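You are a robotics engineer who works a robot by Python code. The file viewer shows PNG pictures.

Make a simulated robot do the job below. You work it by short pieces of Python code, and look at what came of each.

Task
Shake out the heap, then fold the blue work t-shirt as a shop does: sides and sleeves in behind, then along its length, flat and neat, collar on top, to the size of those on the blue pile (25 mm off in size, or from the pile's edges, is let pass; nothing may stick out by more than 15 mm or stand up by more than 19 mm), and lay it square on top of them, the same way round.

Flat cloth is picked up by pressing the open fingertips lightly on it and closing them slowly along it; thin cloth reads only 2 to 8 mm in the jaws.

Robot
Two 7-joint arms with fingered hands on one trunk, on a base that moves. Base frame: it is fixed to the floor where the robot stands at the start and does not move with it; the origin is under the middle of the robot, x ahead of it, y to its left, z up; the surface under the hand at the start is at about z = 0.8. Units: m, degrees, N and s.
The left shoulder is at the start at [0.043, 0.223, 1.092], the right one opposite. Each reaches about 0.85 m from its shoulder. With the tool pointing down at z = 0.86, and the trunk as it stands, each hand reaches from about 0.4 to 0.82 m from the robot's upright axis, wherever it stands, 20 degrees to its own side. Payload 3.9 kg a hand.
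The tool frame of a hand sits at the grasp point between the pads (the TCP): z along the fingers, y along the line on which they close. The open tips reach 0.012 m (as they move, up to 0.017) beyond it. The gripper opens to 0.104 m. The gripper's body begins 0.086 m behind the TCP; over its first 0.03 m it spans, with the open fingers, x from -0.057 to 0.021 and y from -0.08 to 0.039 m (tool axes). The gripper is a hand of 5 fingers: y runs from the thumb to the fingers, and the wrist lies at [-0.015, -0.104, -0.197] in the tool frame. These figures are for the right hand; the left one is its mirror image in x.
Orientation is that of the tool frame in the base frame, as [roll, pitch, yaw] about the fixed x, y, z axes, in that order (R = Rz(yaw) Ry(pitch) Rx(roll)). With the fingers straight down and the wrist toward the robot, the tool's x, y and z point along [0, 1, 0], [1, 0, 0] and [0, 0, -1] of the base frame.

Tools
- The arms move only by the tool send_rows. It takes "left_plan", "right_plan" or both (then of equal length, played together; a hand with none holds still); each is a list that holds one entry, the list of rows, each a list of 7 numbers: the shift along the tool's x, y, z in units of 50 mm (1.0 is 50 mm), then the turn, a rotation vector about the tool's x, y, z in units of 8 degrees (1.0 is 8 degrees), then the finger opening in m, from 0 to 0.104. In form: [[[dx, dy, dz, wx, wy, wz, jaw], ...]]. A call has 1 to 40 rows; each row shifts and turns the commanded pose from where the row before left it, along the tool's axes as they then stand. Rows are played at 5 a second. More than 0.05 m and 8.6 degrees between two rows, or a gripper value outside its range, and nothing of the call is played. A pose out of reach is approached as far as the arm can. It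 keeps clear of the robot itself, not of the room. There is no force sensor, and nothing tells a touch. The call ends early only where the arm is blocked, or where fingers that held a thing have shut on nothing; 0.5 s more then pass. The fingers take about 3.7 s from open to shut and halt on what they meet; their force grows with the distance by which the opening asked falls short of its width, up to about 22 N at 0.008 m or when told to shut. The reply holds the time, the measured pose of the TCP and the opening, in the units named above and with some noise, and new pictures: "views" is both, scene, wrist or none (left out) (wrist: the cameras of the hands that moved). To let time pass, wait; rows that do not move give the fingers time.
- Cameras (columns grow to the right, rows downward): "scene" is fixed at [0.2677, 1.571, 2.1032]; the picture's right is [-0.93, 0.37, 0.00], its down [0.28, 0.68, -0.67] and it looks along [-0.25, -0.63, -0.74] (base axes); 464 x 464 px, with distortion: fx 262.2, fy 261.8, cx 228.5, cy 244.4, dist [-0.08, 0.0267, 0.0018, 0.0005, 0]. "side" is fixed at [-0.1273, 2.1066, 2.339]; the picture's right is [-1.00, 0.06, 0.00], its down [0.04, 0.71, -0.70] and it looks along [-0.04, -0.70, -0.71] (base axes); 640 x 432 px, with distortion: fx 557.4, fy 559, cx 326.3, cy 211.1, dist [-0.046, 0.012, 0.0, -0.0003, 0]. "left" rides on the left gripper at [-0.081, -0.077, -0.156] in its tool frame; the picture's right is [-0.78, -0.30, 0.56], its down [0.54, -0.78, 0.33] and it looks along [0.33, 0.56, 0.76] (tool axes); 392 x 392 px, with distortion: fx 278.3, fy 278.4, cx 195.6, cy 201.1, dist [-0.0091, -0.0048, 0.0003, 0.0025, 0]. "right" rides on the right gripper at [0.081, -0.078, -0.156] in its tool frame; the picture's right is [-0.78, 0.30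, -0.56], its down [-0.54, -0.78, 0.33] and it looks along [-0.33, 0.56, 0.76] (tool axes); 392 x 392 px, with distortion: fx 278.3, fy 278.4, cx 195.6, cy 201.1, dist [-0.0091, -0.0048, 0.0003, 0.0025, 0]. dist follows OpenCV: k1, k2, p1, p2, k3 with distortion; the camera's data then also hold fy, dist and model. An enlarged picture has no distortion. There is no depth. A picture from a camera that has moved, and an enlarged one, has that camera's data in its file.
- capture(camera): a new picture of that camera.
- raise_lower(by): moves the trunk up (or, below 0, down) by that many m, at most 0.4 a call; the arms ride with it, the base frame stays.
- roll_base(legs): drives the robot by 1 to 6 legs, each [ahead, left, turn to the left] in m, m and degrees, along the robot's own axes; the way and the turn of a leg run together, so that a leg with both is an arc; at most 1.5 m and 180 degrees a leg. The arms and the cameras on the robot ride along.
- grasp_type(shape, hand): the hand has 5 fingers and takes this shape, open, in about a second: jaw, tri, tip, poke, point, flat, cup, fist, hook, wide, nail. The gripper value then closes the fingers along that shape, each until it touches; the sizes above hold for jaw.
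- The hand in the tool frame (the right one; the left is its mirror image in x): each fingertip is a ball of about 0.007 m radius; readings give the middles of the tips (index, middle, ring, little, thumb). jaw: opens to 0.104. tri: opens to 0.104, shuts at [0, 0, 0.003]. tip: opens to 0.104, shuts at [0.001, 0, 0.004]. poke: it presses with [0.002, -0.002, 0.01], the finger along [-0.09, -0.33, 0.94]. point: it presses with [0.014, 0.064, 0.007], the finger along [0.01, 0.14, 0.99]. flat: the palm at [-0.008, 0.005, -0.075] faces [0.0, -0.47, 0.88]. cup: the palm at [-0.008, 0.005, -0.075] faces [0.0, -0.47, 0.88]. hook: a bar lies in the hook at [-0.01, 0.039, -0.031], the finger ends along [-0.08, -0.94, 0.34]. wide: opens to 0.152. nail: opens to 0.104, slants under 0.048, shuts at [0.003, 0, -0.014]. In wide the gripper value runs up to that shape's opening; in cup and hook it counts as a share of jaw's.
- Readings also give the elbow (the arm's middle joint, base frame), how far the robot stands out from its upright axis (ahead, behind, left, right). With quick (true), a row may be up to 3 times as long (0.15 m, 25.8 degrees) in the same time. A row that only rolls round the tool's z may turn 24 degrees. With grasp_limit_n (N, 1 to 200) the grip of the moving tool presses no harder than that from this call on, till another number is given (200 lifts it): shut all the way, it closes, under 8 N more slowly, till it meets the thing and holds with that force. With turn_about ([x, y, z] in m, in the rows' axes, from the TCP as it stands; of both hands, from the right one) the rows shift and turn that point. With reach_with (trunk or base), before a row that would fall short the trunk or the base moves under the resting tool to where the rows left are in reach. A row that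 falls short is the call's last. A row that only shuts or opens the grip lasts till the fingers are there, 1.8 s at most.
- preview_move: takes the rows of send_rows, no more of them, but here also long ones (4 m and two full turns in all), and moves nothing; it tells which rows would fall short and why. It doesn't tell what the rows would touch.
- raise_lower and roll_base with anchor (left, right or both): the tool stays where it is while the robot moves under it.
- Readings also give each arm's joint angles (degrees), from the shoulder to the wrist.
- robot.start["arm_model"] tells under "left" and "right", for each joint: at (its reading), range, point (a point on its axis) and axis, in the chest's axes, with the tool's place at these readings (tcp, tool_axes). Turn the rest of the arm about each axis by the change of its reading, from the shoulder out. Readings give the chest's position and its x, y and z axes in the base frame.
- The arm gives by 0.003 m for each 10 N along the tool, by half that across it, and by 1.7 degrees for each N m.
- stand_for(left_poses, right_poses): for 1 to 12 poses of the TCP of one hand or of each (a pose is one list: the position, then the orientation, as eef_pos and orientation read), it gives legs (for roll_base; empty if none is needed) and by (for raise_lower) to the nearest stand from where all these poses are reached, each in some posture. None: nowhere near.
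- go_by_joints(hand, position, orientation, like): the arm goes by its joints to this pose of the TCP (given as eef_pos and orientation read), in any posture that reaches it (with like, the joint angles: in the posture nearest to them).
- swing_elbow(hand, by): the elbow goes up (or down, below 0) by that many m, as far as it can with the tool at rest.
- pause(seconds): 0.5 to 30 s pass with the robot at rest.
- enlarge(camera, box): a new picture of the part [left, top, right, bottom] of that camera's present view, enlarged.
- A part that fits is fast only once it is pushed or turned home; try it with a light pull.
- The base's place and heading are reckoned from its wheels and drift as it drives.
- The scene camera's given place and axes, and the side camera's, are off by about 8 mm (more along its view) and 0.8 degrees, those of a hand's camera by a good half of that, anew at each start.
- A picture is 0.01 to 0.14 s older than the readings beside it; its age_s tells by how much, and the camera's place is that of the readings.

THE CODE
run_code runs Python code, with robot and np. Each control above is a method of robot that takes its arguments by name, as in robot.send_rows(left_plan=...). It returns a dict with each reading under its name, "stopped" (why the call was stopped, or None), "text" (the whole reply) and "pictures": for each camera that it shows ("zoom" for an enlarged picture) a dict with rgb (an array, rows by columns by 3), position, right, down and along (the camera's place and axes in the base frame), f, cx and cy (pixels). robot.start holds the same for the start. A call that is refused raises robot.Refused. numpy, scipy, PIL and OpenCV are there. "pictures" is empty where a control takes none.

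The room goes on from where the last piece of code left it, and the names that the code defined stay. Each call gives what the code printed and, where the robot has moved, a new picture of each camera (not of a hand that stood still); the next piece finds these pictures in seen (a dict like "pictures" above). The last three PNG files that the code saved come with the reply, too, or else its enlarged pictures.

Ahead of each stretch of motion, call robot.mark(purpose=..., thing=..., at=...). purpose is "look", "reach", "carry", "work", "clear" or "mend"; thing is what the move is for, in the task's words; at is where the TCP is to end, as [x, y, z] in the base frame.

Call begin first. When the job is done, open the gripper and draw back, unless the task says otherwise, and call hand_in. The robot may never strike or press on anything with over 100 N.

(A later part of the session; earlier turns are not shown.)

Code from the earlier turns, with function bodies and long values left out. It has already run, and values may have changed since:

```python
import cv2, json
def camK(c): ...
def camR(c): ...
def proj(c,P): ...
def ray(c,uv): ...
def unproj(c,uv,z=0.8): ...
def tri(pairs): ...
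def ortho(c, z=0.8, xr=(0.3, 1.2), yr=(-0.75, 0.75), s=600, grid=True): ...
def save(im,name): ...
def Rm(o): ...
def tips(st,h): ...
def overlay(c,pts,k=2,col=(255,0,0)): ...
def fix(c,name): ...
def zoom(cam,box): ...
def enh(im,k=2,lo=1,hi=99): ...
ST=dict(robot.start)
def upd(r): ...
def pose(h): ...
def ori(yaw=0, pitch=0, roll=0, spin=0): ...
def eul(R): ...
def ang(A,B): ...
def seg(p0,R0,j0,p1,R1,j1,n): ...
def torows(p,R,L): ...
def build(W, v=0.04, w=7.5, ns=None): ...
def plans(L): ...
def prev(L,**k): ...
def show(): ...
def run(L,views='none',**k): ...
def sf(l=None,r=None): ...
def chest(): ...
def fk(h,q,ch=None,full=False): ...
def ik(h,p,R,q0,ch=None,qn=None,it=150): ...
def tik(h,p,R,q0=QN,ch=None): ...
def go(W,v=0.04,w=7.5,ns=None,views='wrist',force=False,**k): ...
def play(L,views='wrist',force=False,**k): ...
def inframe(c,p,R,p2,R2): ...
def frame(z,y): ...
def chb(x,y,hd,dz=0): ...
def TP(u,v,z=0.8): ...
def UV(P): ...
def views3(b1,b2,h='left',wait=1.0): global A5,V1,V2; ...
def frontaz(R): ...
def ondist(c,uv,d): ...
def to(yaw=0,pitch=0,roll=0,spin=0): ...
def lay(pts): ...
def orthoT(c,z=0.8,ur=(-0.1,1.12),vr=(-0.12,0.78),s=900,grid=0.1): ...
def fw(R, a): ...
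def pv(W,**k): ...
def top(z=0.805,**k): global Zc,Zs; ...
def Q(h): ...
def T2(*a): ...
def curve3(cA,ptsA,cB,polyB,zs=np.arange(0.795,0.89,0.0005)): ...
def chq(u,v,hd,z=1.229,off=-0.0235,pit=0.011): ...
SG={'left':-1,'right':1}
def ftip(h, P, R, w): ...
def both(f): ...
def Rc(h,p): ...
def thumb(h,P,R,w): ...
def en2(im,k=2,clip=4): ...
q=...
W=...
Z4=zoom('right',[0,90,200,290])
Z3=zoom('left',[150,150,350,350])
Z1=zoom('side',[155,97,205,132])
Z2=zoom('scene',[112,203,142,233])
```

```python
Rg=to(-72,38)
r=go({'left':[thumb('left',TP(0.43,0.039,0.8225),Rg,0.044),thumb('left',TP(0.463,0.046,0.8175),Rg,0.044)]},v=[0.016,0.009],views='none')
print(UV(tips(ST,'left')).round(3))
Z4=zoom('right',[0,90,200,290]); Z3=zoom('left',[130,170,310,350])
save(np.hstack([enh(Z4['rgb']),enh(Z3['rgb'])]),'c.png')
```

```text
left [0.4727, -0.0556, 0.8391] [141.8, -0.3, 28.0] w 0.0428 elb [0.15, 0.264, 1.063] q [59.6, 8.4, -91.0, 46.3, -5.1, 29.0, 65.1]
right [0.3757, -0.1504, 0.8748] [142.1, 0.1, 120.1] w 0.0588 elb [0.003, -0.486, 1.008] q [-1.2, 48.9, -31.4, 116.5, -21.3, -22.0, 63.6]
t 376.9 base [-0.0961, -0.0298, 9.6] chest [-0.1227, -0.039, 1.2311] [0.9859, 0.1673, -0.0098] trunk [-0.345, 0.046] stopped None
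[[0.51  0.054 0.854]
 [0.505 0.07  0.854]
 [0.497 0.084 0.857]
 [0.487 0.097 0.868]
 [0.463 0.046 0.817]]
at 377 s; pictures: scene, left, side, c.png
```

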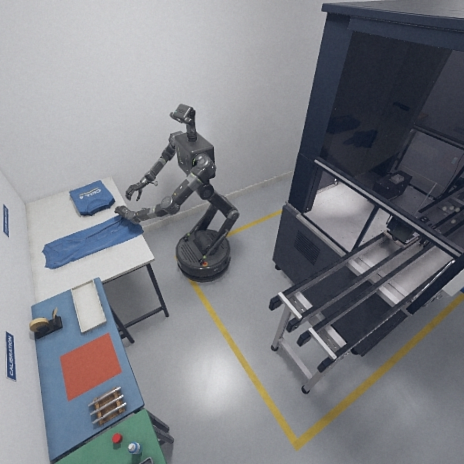

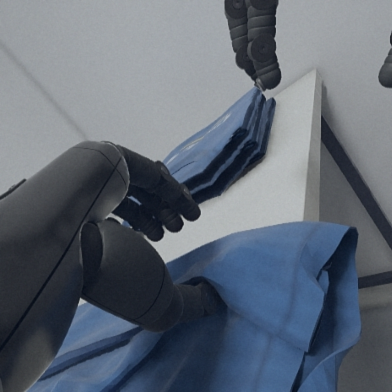

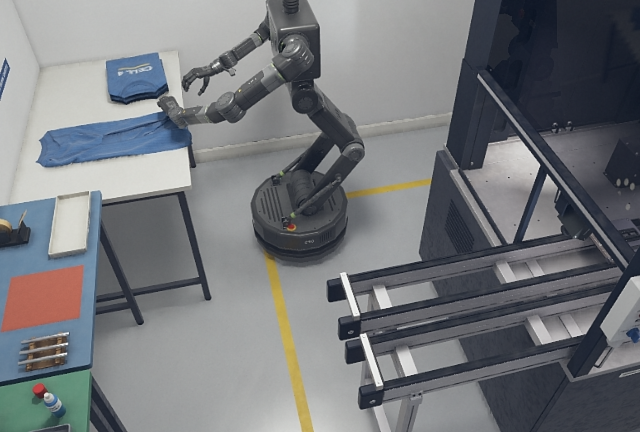

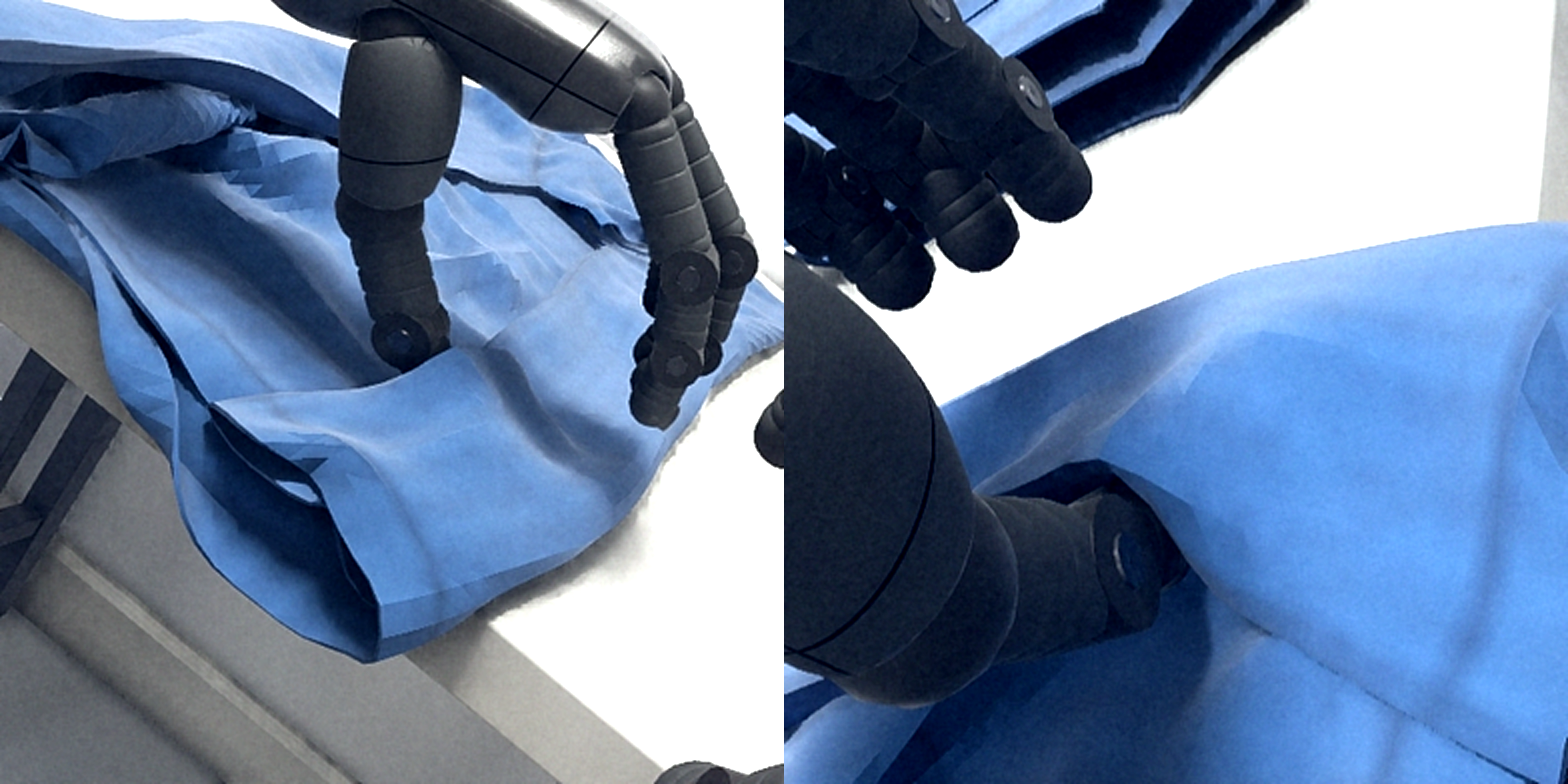

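```python
Rg=to(-74,40)
r=go({'left':[thumb('left',TP(0.463,0.046,0.820),Rg,0.0),(None,None,0.0)]},ns=[9,3],views='none')
Z3=zoom('left',[130,170,310,350]); save(enh(Z3['rgb']),'a.png')
r=go({'left':[thumb('left',TP(0.445,0.043,0.835),to(-77,40),0.0),thumb('left',TP(0.408,0.036,0.828),to(-80,40),0.0)]},v=0.012,views='none')
print(UV(tips(ST,'left')).round(3))
Z4=zoom('right',[0,90,200,290]); Z3=zoom('left',[110,140,360,390])
save(np.hstack([enh(Z4['rgb']),enh(Z3['rgb'])]),'c.png')
Zs=zoom('side',[10,55,205,205]); Zc=zoom('scene',[22,178,156,312])
save(np.hstack([orthoT(Zs,0.81,ur=(0,0.8),vr=(-0.1,0.72),s=850),orthoT(Zc,0.81,ur=(0,0.8),vr=(-0.1,0.72),s=850)]),'b.png')
```

```text
left [0.465, -0.0382, 0.8272] [140.1, 0.0, 26.4] w 0.0048 elb [0.142, 0.268, 1.053] q [57.4, 9.3, -89.2, 43.3, -4.8, 35.1, 62.2]
right [0.3757, -0.1501, 0.875] [142.1, 0.1, 120.1] w 0.0588 elb [0.003, -0.486, 1.008] q [-1.2, 48.9, -31.4, 116.5, -21.3, -22.0, 63.6]
t 379.9 base [-0.0961, -0.0298, 9.6] chest [-0.1229, -0.0386, 1.2311] [0.9859, 0.1673, -0.0097] trunk [-0.345, 0.046] stopped None
left [0.4444, 0.0135, 0.8349] [140.0, 0.2, 20.3] w 0.0045 elb [0.136, 0.305, 1.065] q [59.3, 15.9, -91.3, 45.5, -6.3, 44.8, 63.9]
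right [0.3756, -0.15, 0.875] [142.1, 0.1, 120.1] w 0.0588 elb [0.003, -0.486, 1.008] q [-1.3, 48.9, -31.4, 116.5, -21.3, -21.9, 63.6]
t 381.7 base [-0.0961, -0.0298, 9.6] chest [-0.1229, -0.0382, 1.2311] [0.9859, 0.1673, -0.0098] trunk [-0.345, 0.046] stopped None
[[0.422 0.03  0.838]
 [0.419 0.049 0.838]
 [0.408 0.064 0.838]
 [0.4   0.078 0.848]
 [0.409 0.036 0.833]]
at 382 s; pictures: scene, left, side, a.png, c.png, b.png
```

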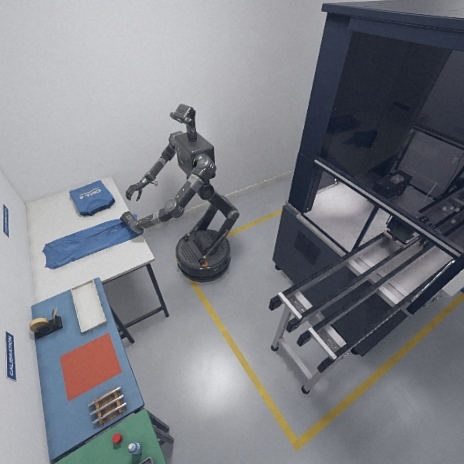

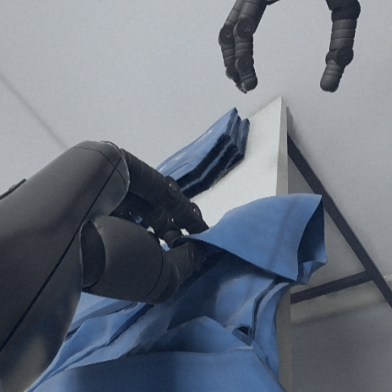

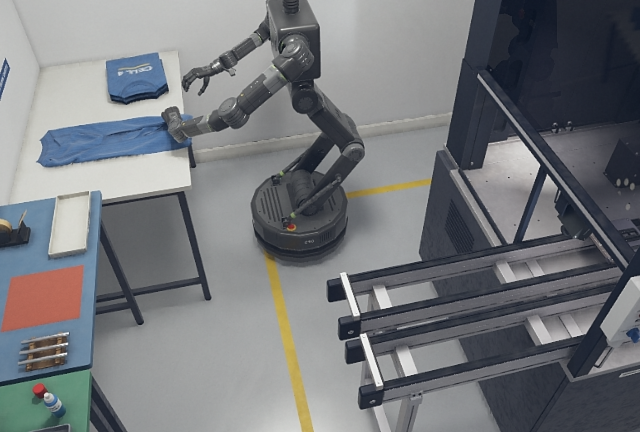

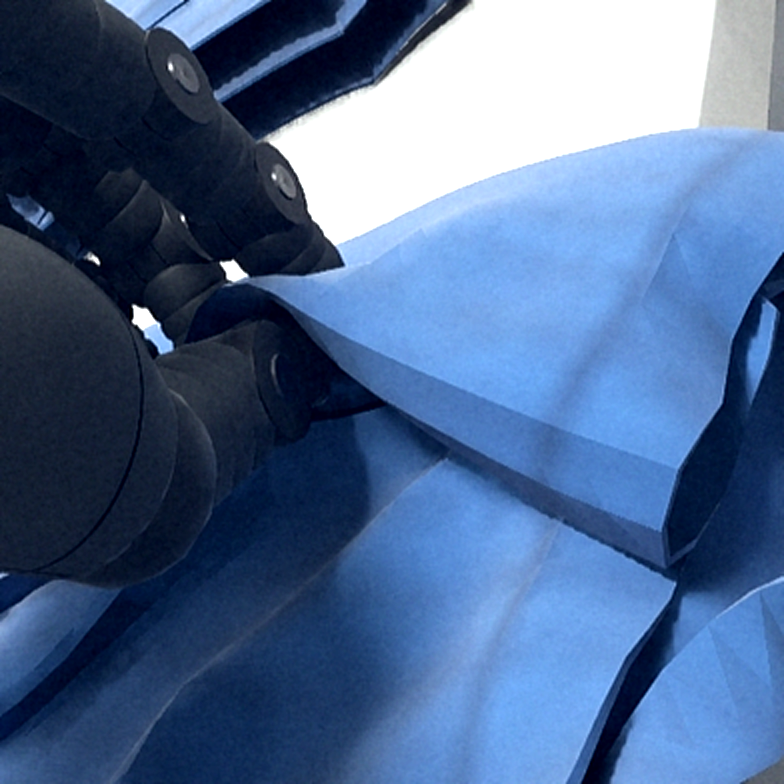

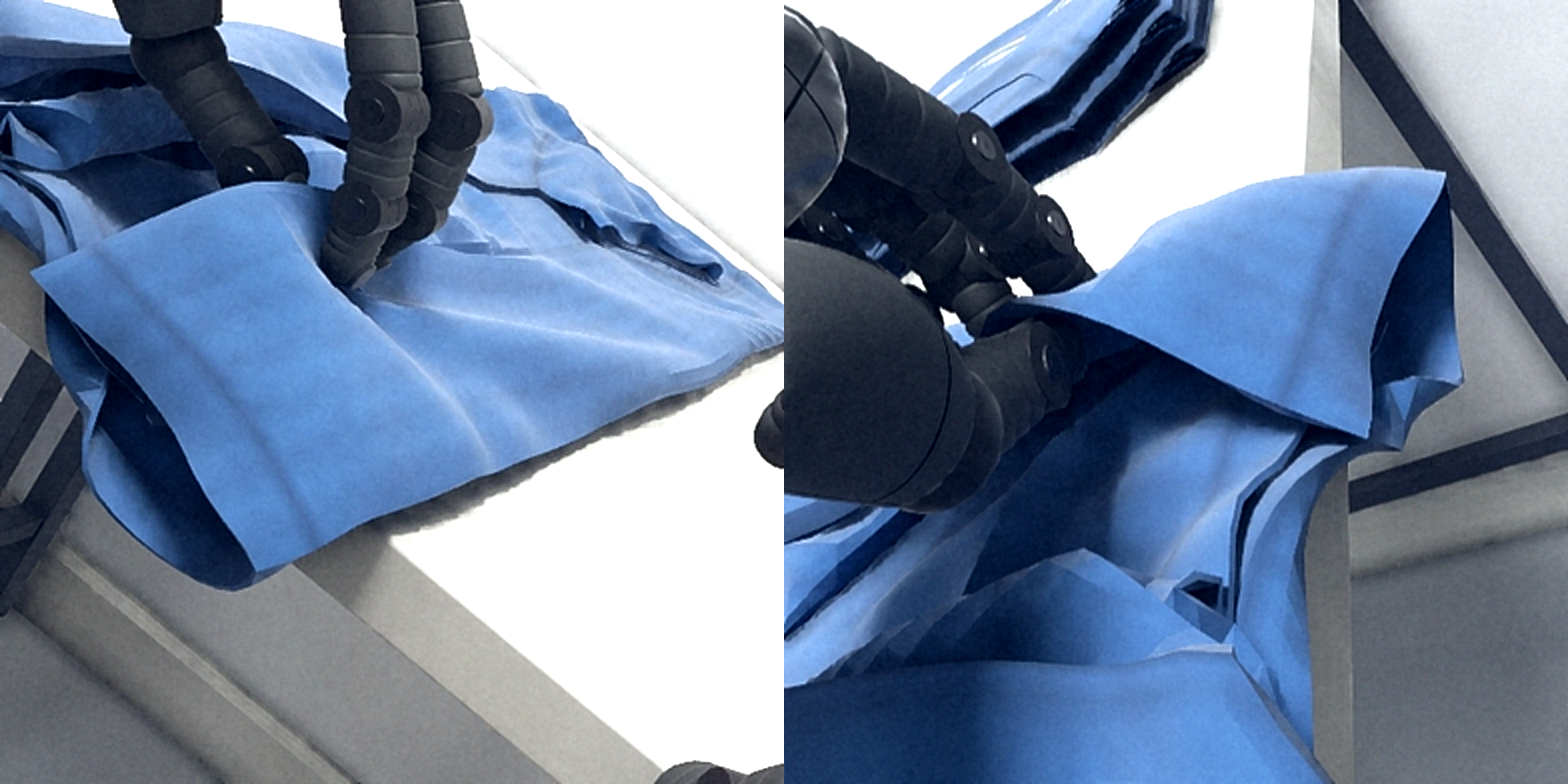

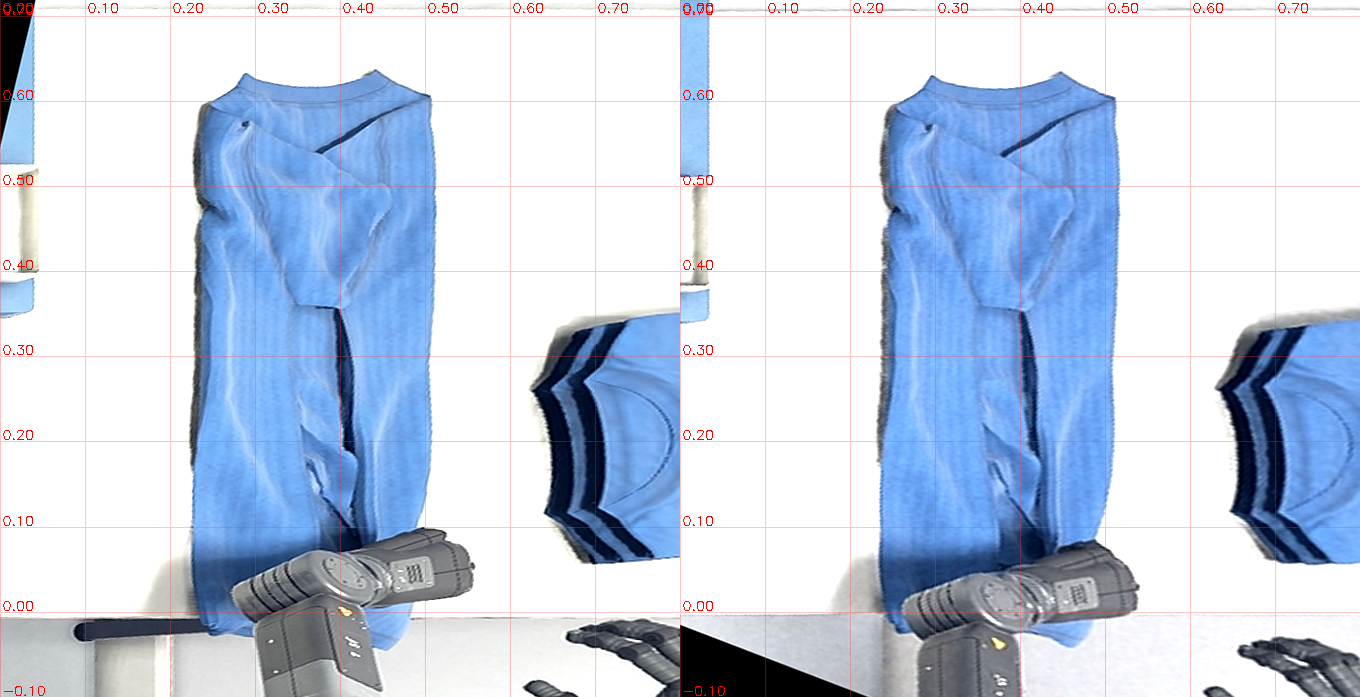

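```python
Rg=to(-78,42)
W={'left':[thumb('left',TP(0.416,0.034,0.818),Rg,0.0),thumb('left',TP(0.414,0.034,0.817),Rg,0.018),thumb('left',TP(0.388,0.03,0.822),to(-78,36),0.024),(TP(0.375,0.03,0.872),to(-68,24),0.04),(TP(0.30,0.015,0.888),to(-48,16),0.07),(TP(0.258,-0.005,0.875),to(-24,26),0.095)]}
r=go(W,v=[0.012,0.01,0.012,0.025,0.03,0.03],ns=[None,4,None,None,None,None],views='none')
top()
L=robot.capture(camera='left')['pictures']['left']; Rr=robot.capture(camera='right')['pictures']['right']
save(np.hstack([enh(L['rgb']),enh(Rr['rgb'])]),'c.png')
save(np.hstack([orthoT(Zs,0.81,ur=(0,0.8),vr=(-0.1,0.72),s=850),orthoT(Zc,0.81,ur=(0,0.8),vr=(-0.1,0.72),s=850)]),'a.png')
```

```text
left [0.3765, 0.1576, 0.8749] [153.9, 0.2, 75.7] w 0.0944 elb [0.075, 0.443, 1.163] q [76.6, 44.5, -116.3, 109.4, -14.9, -43.6, 105.7]
right [0.3752, -0.1496, 0.8754] [142.1, 0.1, 120.2] w 0.0588 elb [0.003, -0.486, 1.007] q [-1.2, 49.1, -31.4, 116.7, -21.2, -22.1, 63.6]
t 385.9 base [-0.0961, -0.0298, 9.6] chest [-0.1235, -0.0376, 1.2302] [0.9859, 0.1673, -0.0096] trunk [-0.345, 0.046] stopped None
at 386 s; pictures: scene, left, side, b.png, c.png, a.png
```

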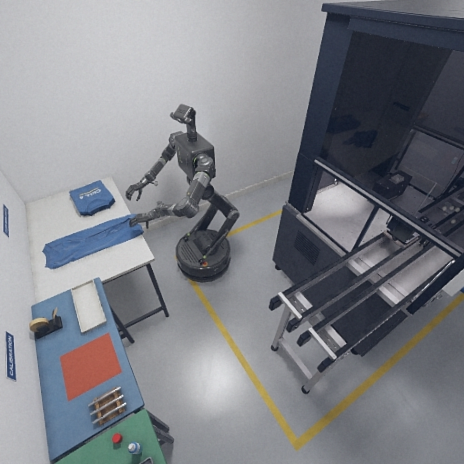

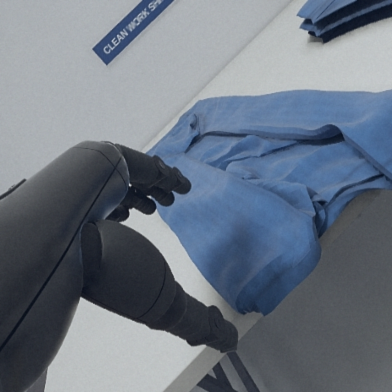

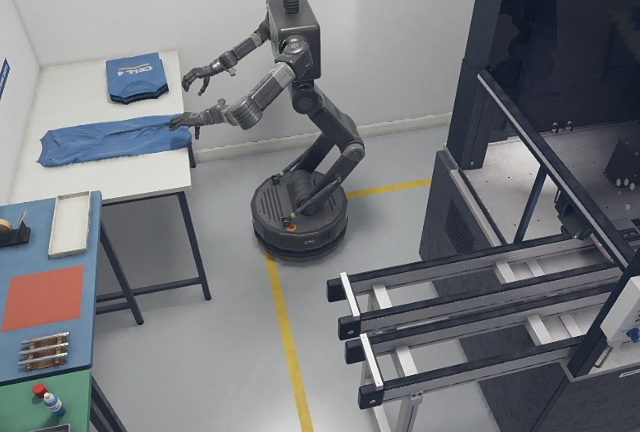

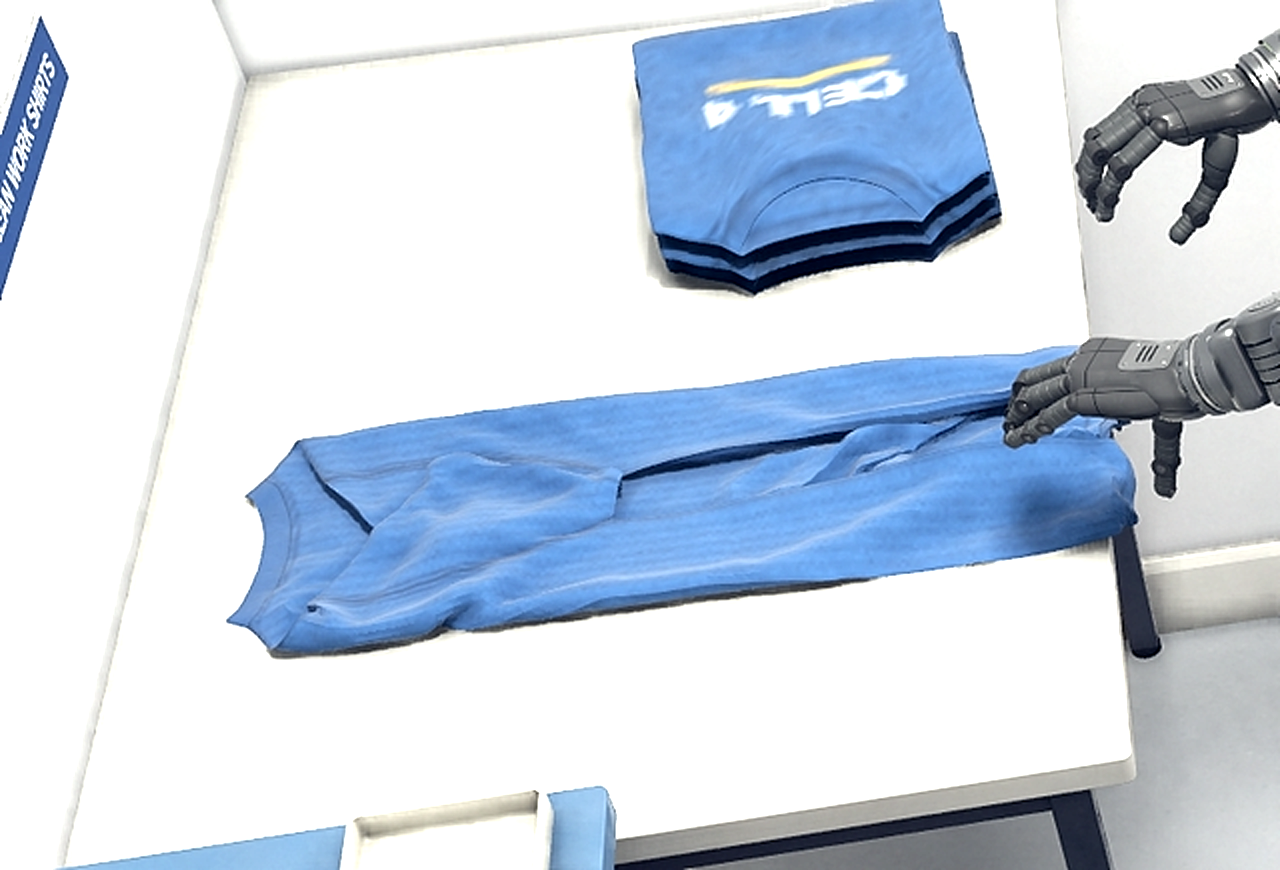

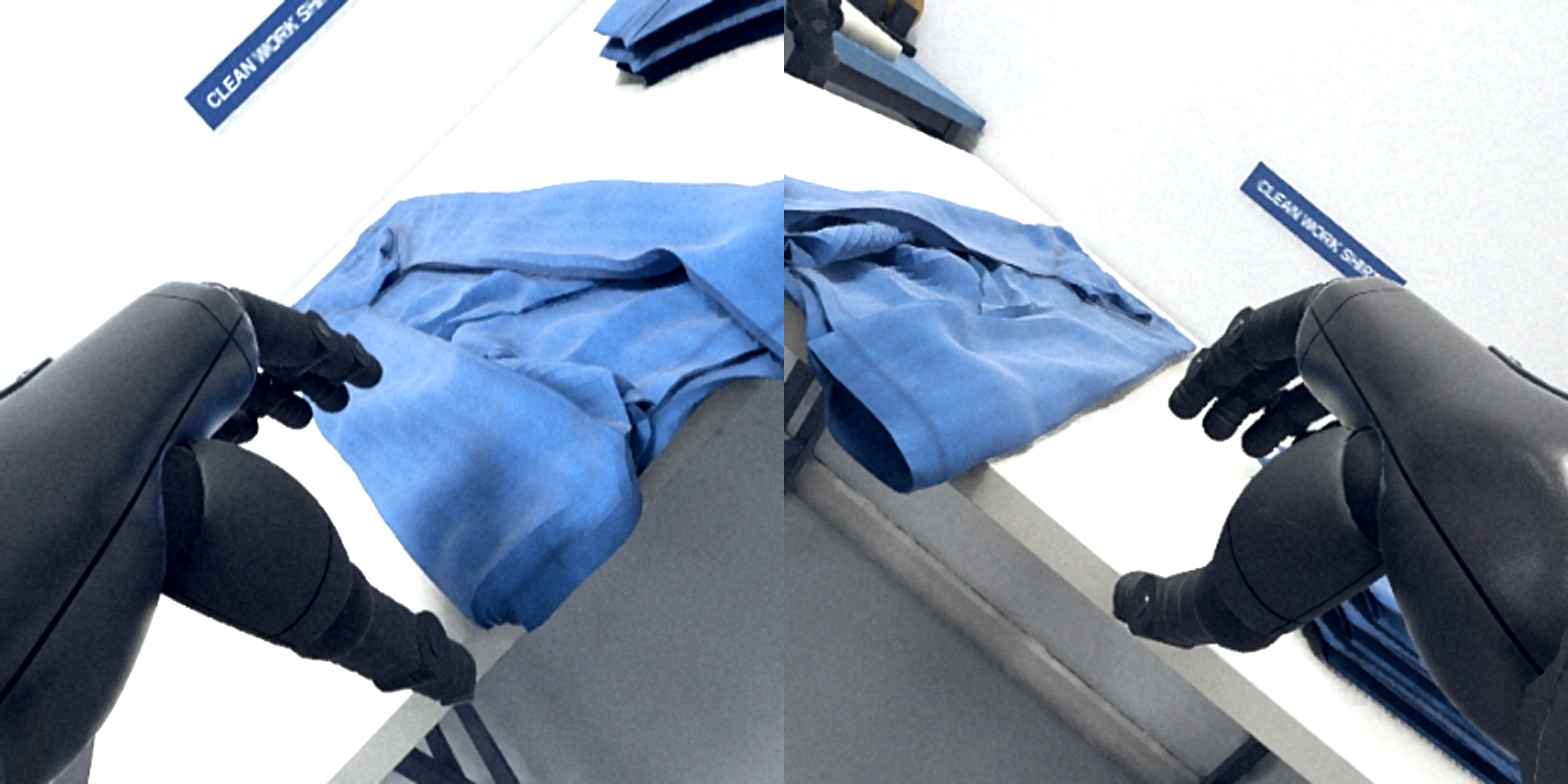

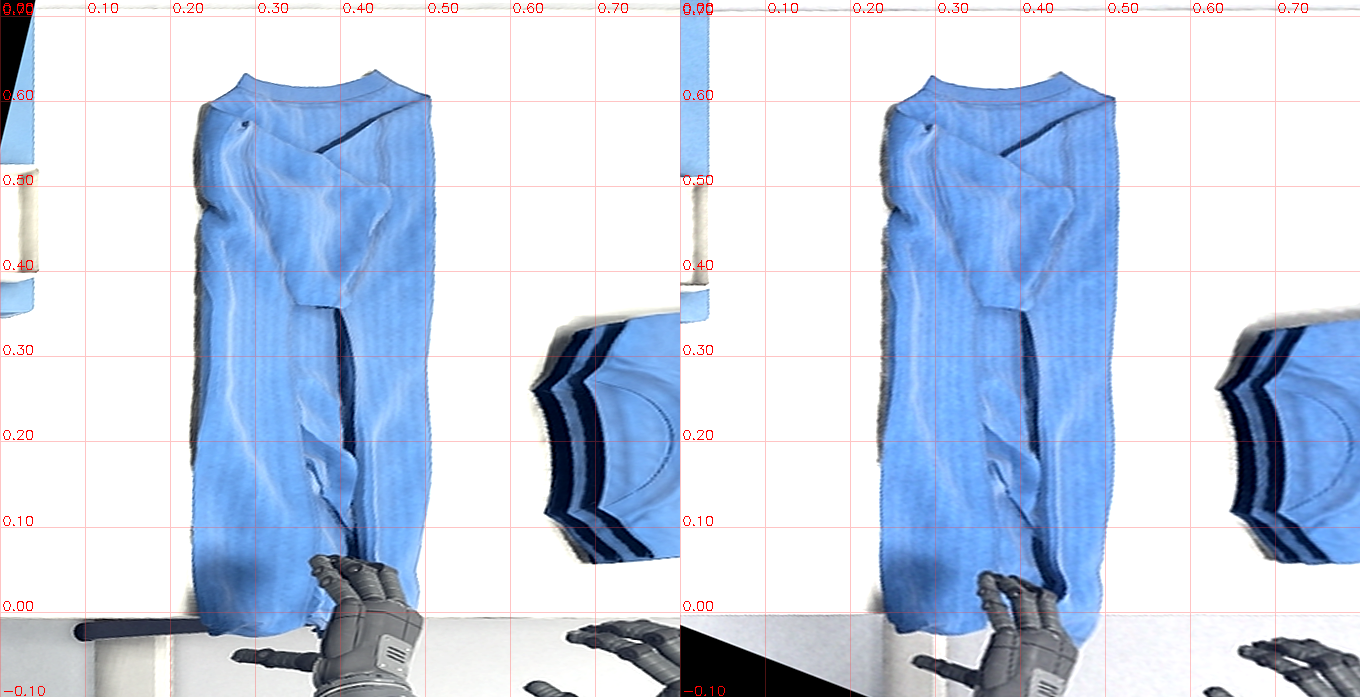

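```python
UC={'left':0.278,'right':0.452}
robot.mark(purpose='reach',thing='hem of the blue work t-shirt',at=list(map(float,TP(0.45,-0.016,0.80))))
W=both(lambda h:[ftip(h,TP(UC[h],0.038,0.868),to(20*SG[h],35),0.098),ftip(h,TP(UC[h],0.036,0.8105),to(20*SG[h],35),0.098),ftip(h,TP(UC[h],-0.002,0.8105),to(18*SG[h],50),0.098)])
r=go(W,v=[0.03,0.014,0.01],views='none')
for h in ('left','right'): print(UV(tips(ST,h)).round(3))
top()
L=robot.capture(camera='left')['pictures']['left']; Rr=robot.capture(camera='right')['pictures']['right']
save(np.hstack([enh(L['rgb']),enh(Rr['rgb'])]),'c.png')
save(np.hstack([orthoT(Zs,0.81,ur=(0,0.8),vr=(-0.1,0.72),s=850),orthoT(Zc,0.81,ur=(0,0.8),vr=(-0.1,0.72),s=850)]),'a.png')
```

```text
left [0.3444, 0.1407, 0.7703] [129.9, 0.1, 82.4] w 0.097 elb [0.044, 0.385, 1.027] q [46.0, 33.5, -112.2, 87.0, -63.5, -67.8, 133.8]
right [0.3769, -0.0489, 0.7707] [130.0, 0.2, 118.2] w 0.0944 elb [-0.089, -0.24, 0.906] q [-9.8, -2.8, -4.6, 86.9, -58.3, 16.9, 52.5]
t 389.9 base [-0.0962, -0.0298, 9.6] chest [-0.1246, -0.0366, 1.2311] [0.9859, 0.1673, -0.0086] trunk [-0.345, 0.046] stopped None
[[ 0.286 -0.005  0.812]
 [ 0.27   0.001  0.811]
 [ 0.253  0.005  0.813]
 [ 0.234 -0.006  0.822]
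 [ 0.258 -0.072  0.724]]
[[ 0.444 -0.006  0.813]
 [ 0.459 -0.001  0.811]
 [ 0.476  0.003  0.815]
 [ 0.495 -0.007  0.825]
 [ 0.471 -0.075  0.726]]
at 390 s; pictures: scene, right, left, side, b.png, c.png, a.png
```

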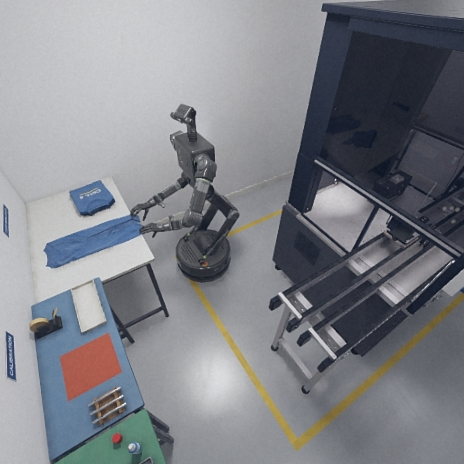

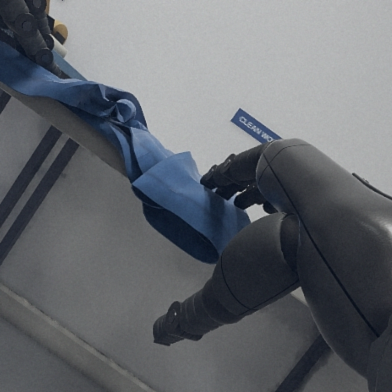

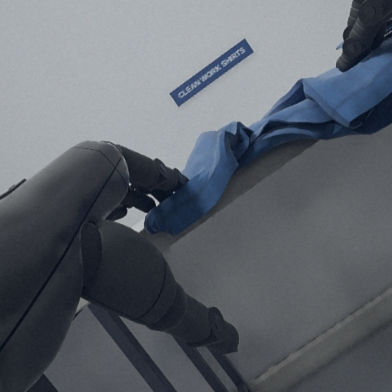

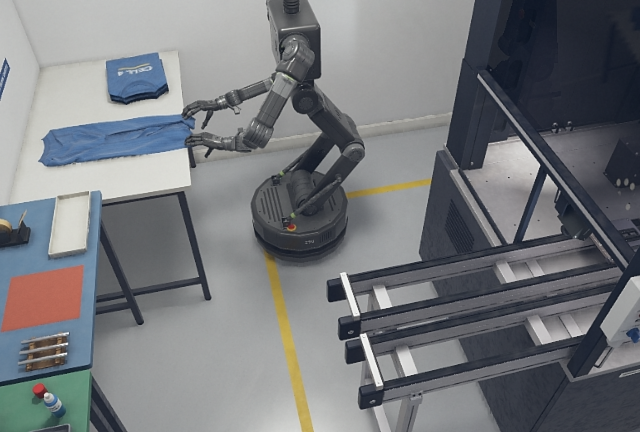

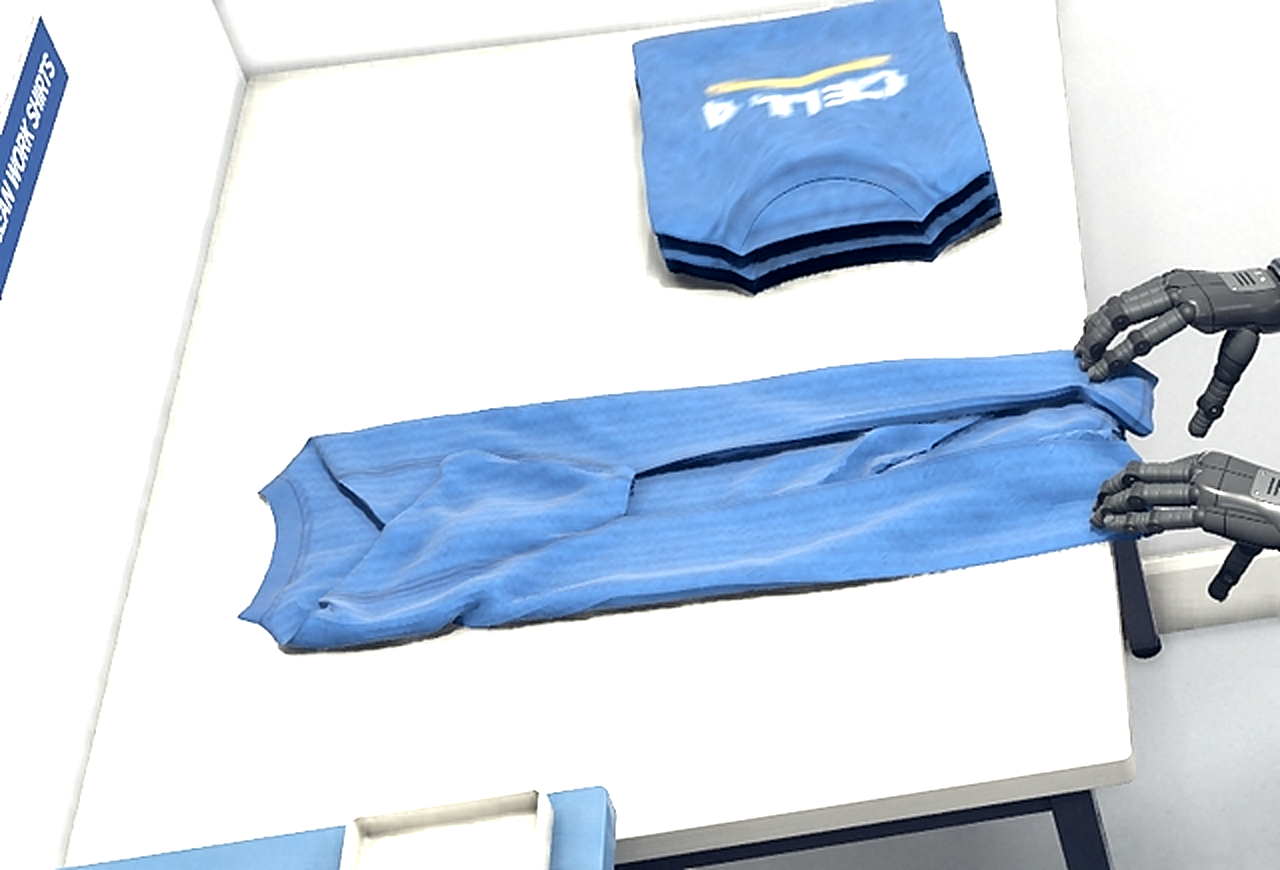

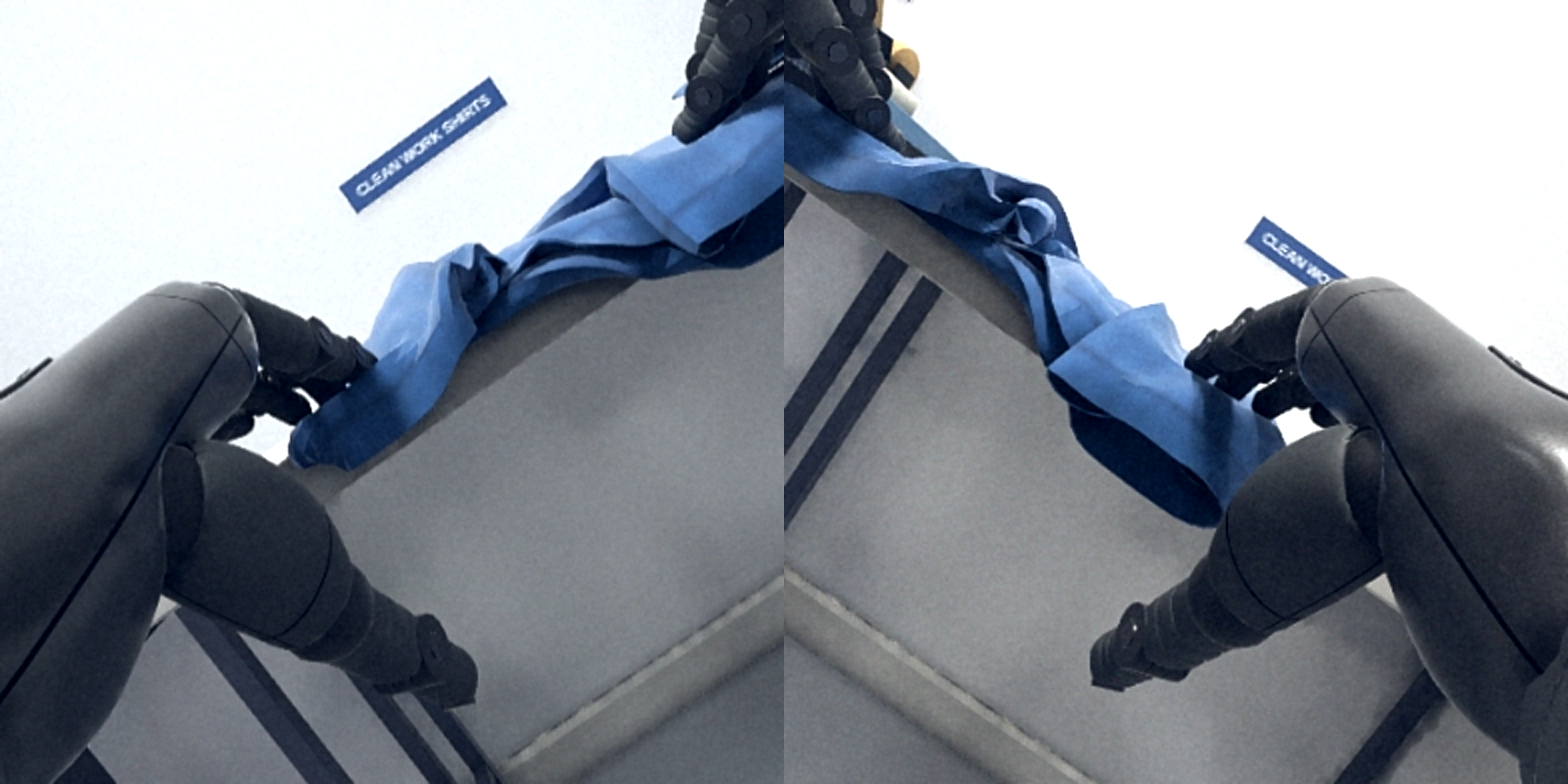

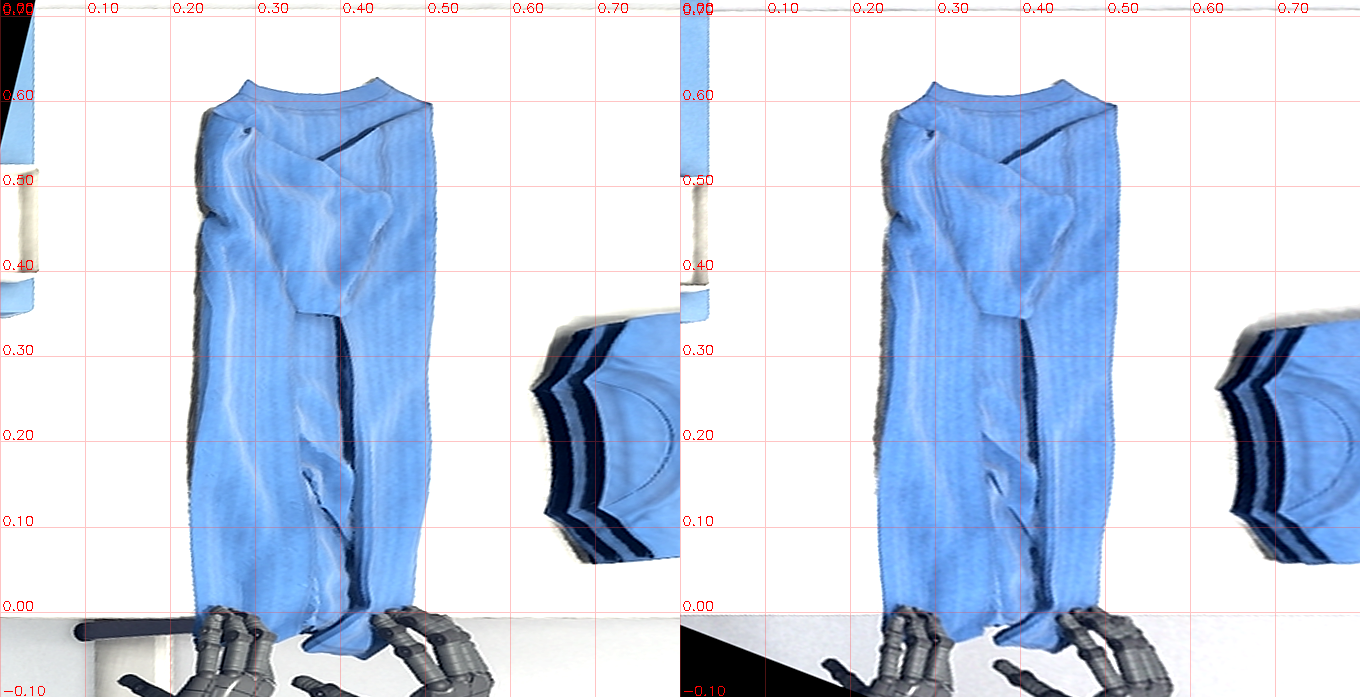

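```python
Z3=zoom('left',[130,100,290,260]); Z4=zoom('right',[100,110,270,280])
f=lambda im: np.clip(255*(cv2.resize(np.ascontiguousarray(im),None,fx=2,fy=2,interpolation=cv2.INTER_CUBIC)/160.0)**0.6,0,255).astype(np.uint8)
save(np.hstack([f(Z3['rgb']),f(Z4['rgb'])]),'a.png')
Z5=zoom('right',[0,40,160,200]); Z1=zoom('side',[165,105,215,165])
save(f(Z5['rgb']),'b.png'); save(enh(Z1['rgb']),'c.png')
```

```text
at 390 s; pictures: a.png, b.png, c.png
```

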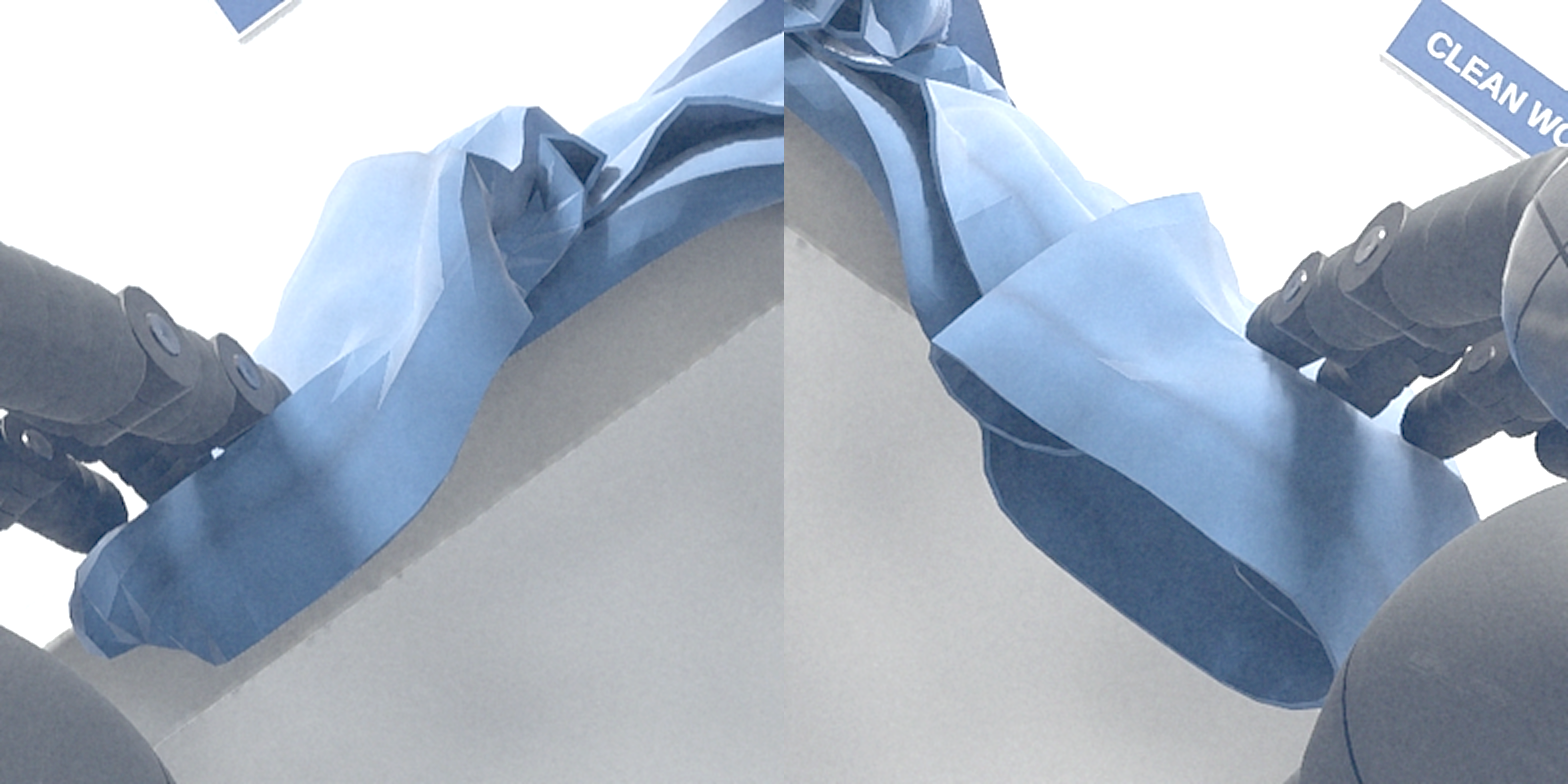

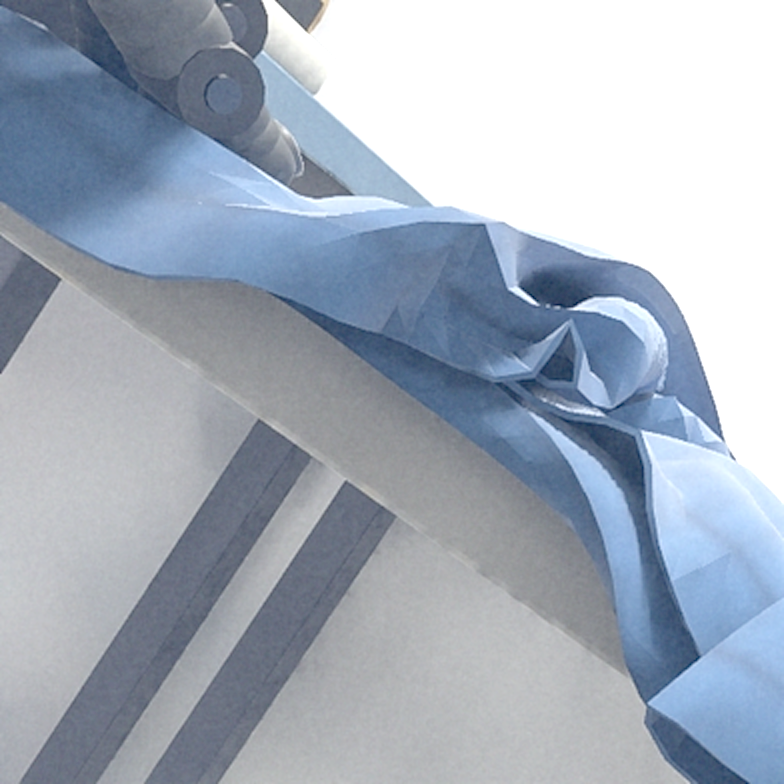

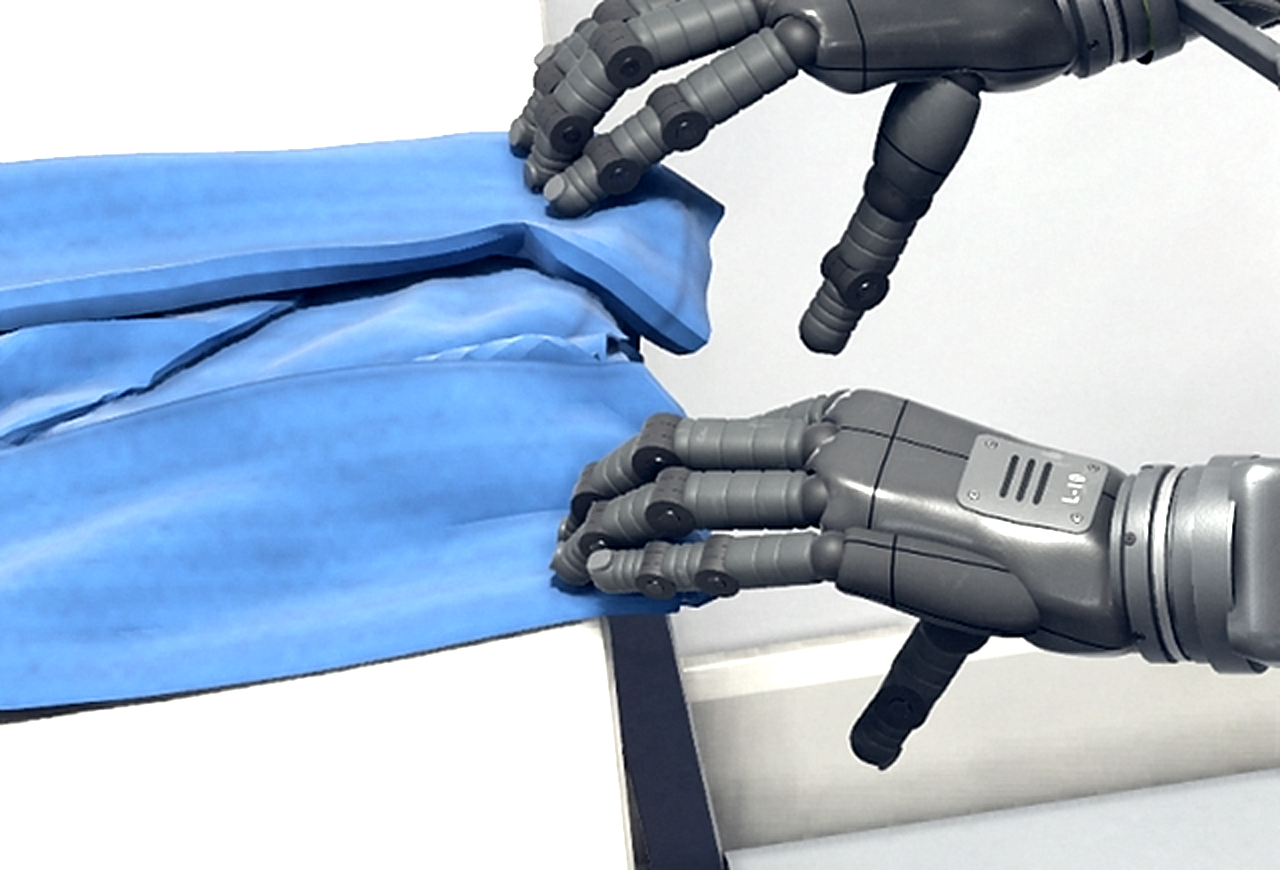

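```python
UC={'left':0.296,'right':0.452}
W=both(lambda h:[ftip(h,TP(UC[h],0.012,0.842),to(18*SG[h],44),0.098),ftip(h,TP(UC[h],0.042,0.836),to(18*SG[h],38),0.098),ftip(h,TP(UC[h],0.04,0.806),to(18*SG[h],38),0.098),ftip(h,TP(UC[h],0.0,0.8065),to(18*SG[h],46),0.098)])
r=go(W,v=[0.02,0.02,0.012,0.008],views='none')
for h in ('left','right'): print(UV(tips(ST,h)).round(3))
top()
Z3=zoom('left',[110,80,330,300]); Z4=zoom('right',[60,80,280,300])
save(np.hstack([f(Z3['rgb']),f(Z4['rgb'])]),'c.png')
save(np.hstack([orthoT(Zs,0.81,ur=(0,0.8),vr=(-0.1,0.72),s=850),orthoT(Zc,0.81,ur=(0,0.8),vr=(-0.1,0.72),s=850)]),'a.png')
```

```text
left [0.3462, 0.1237, 0.771] [133.8, -0.1, 82.1] w 0.097 elb [0.051, 0.381, 1.029] q [46.9, 32.6, -111.1, 89.5, -57.8, -65.1, 128.4]
right [0.3775, -0.0496, 0.7722] [133.6, -0.3, 118.1] w 0.0939 elb [-0.081, -0.264, 0.905] q [-9.1, 2.0, -10.1, 89.7, -67.5, 8.9, 66.9]
t 393.3 base [-0.0961, -0.0298, 9.6] chest [-0.1254, -0.0366, 1.2313] [0.9859, 0.1673, -0.0079] trunk [-0.345, 0.046] stopped None
[[ 0.303 -0.004  0.809]
 [ 0.288  0.003  0.809]
 [ 0.272  0.007  0.811]
 [ 0.252 -0.004  0.821]
 [ 0.274 -0.075  0.729]]
[[ 0.444 -0.003  0.812]
 [ 0.459  0.003  0.811]
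 [ 0.476  0.006  0.813]
 [ 0.495 -0.003  0.824]
 [ 0.472 -0.077  0.729]]
at 395 s; pictures: scene, right, left, side, b.png, c.png, a.png
```

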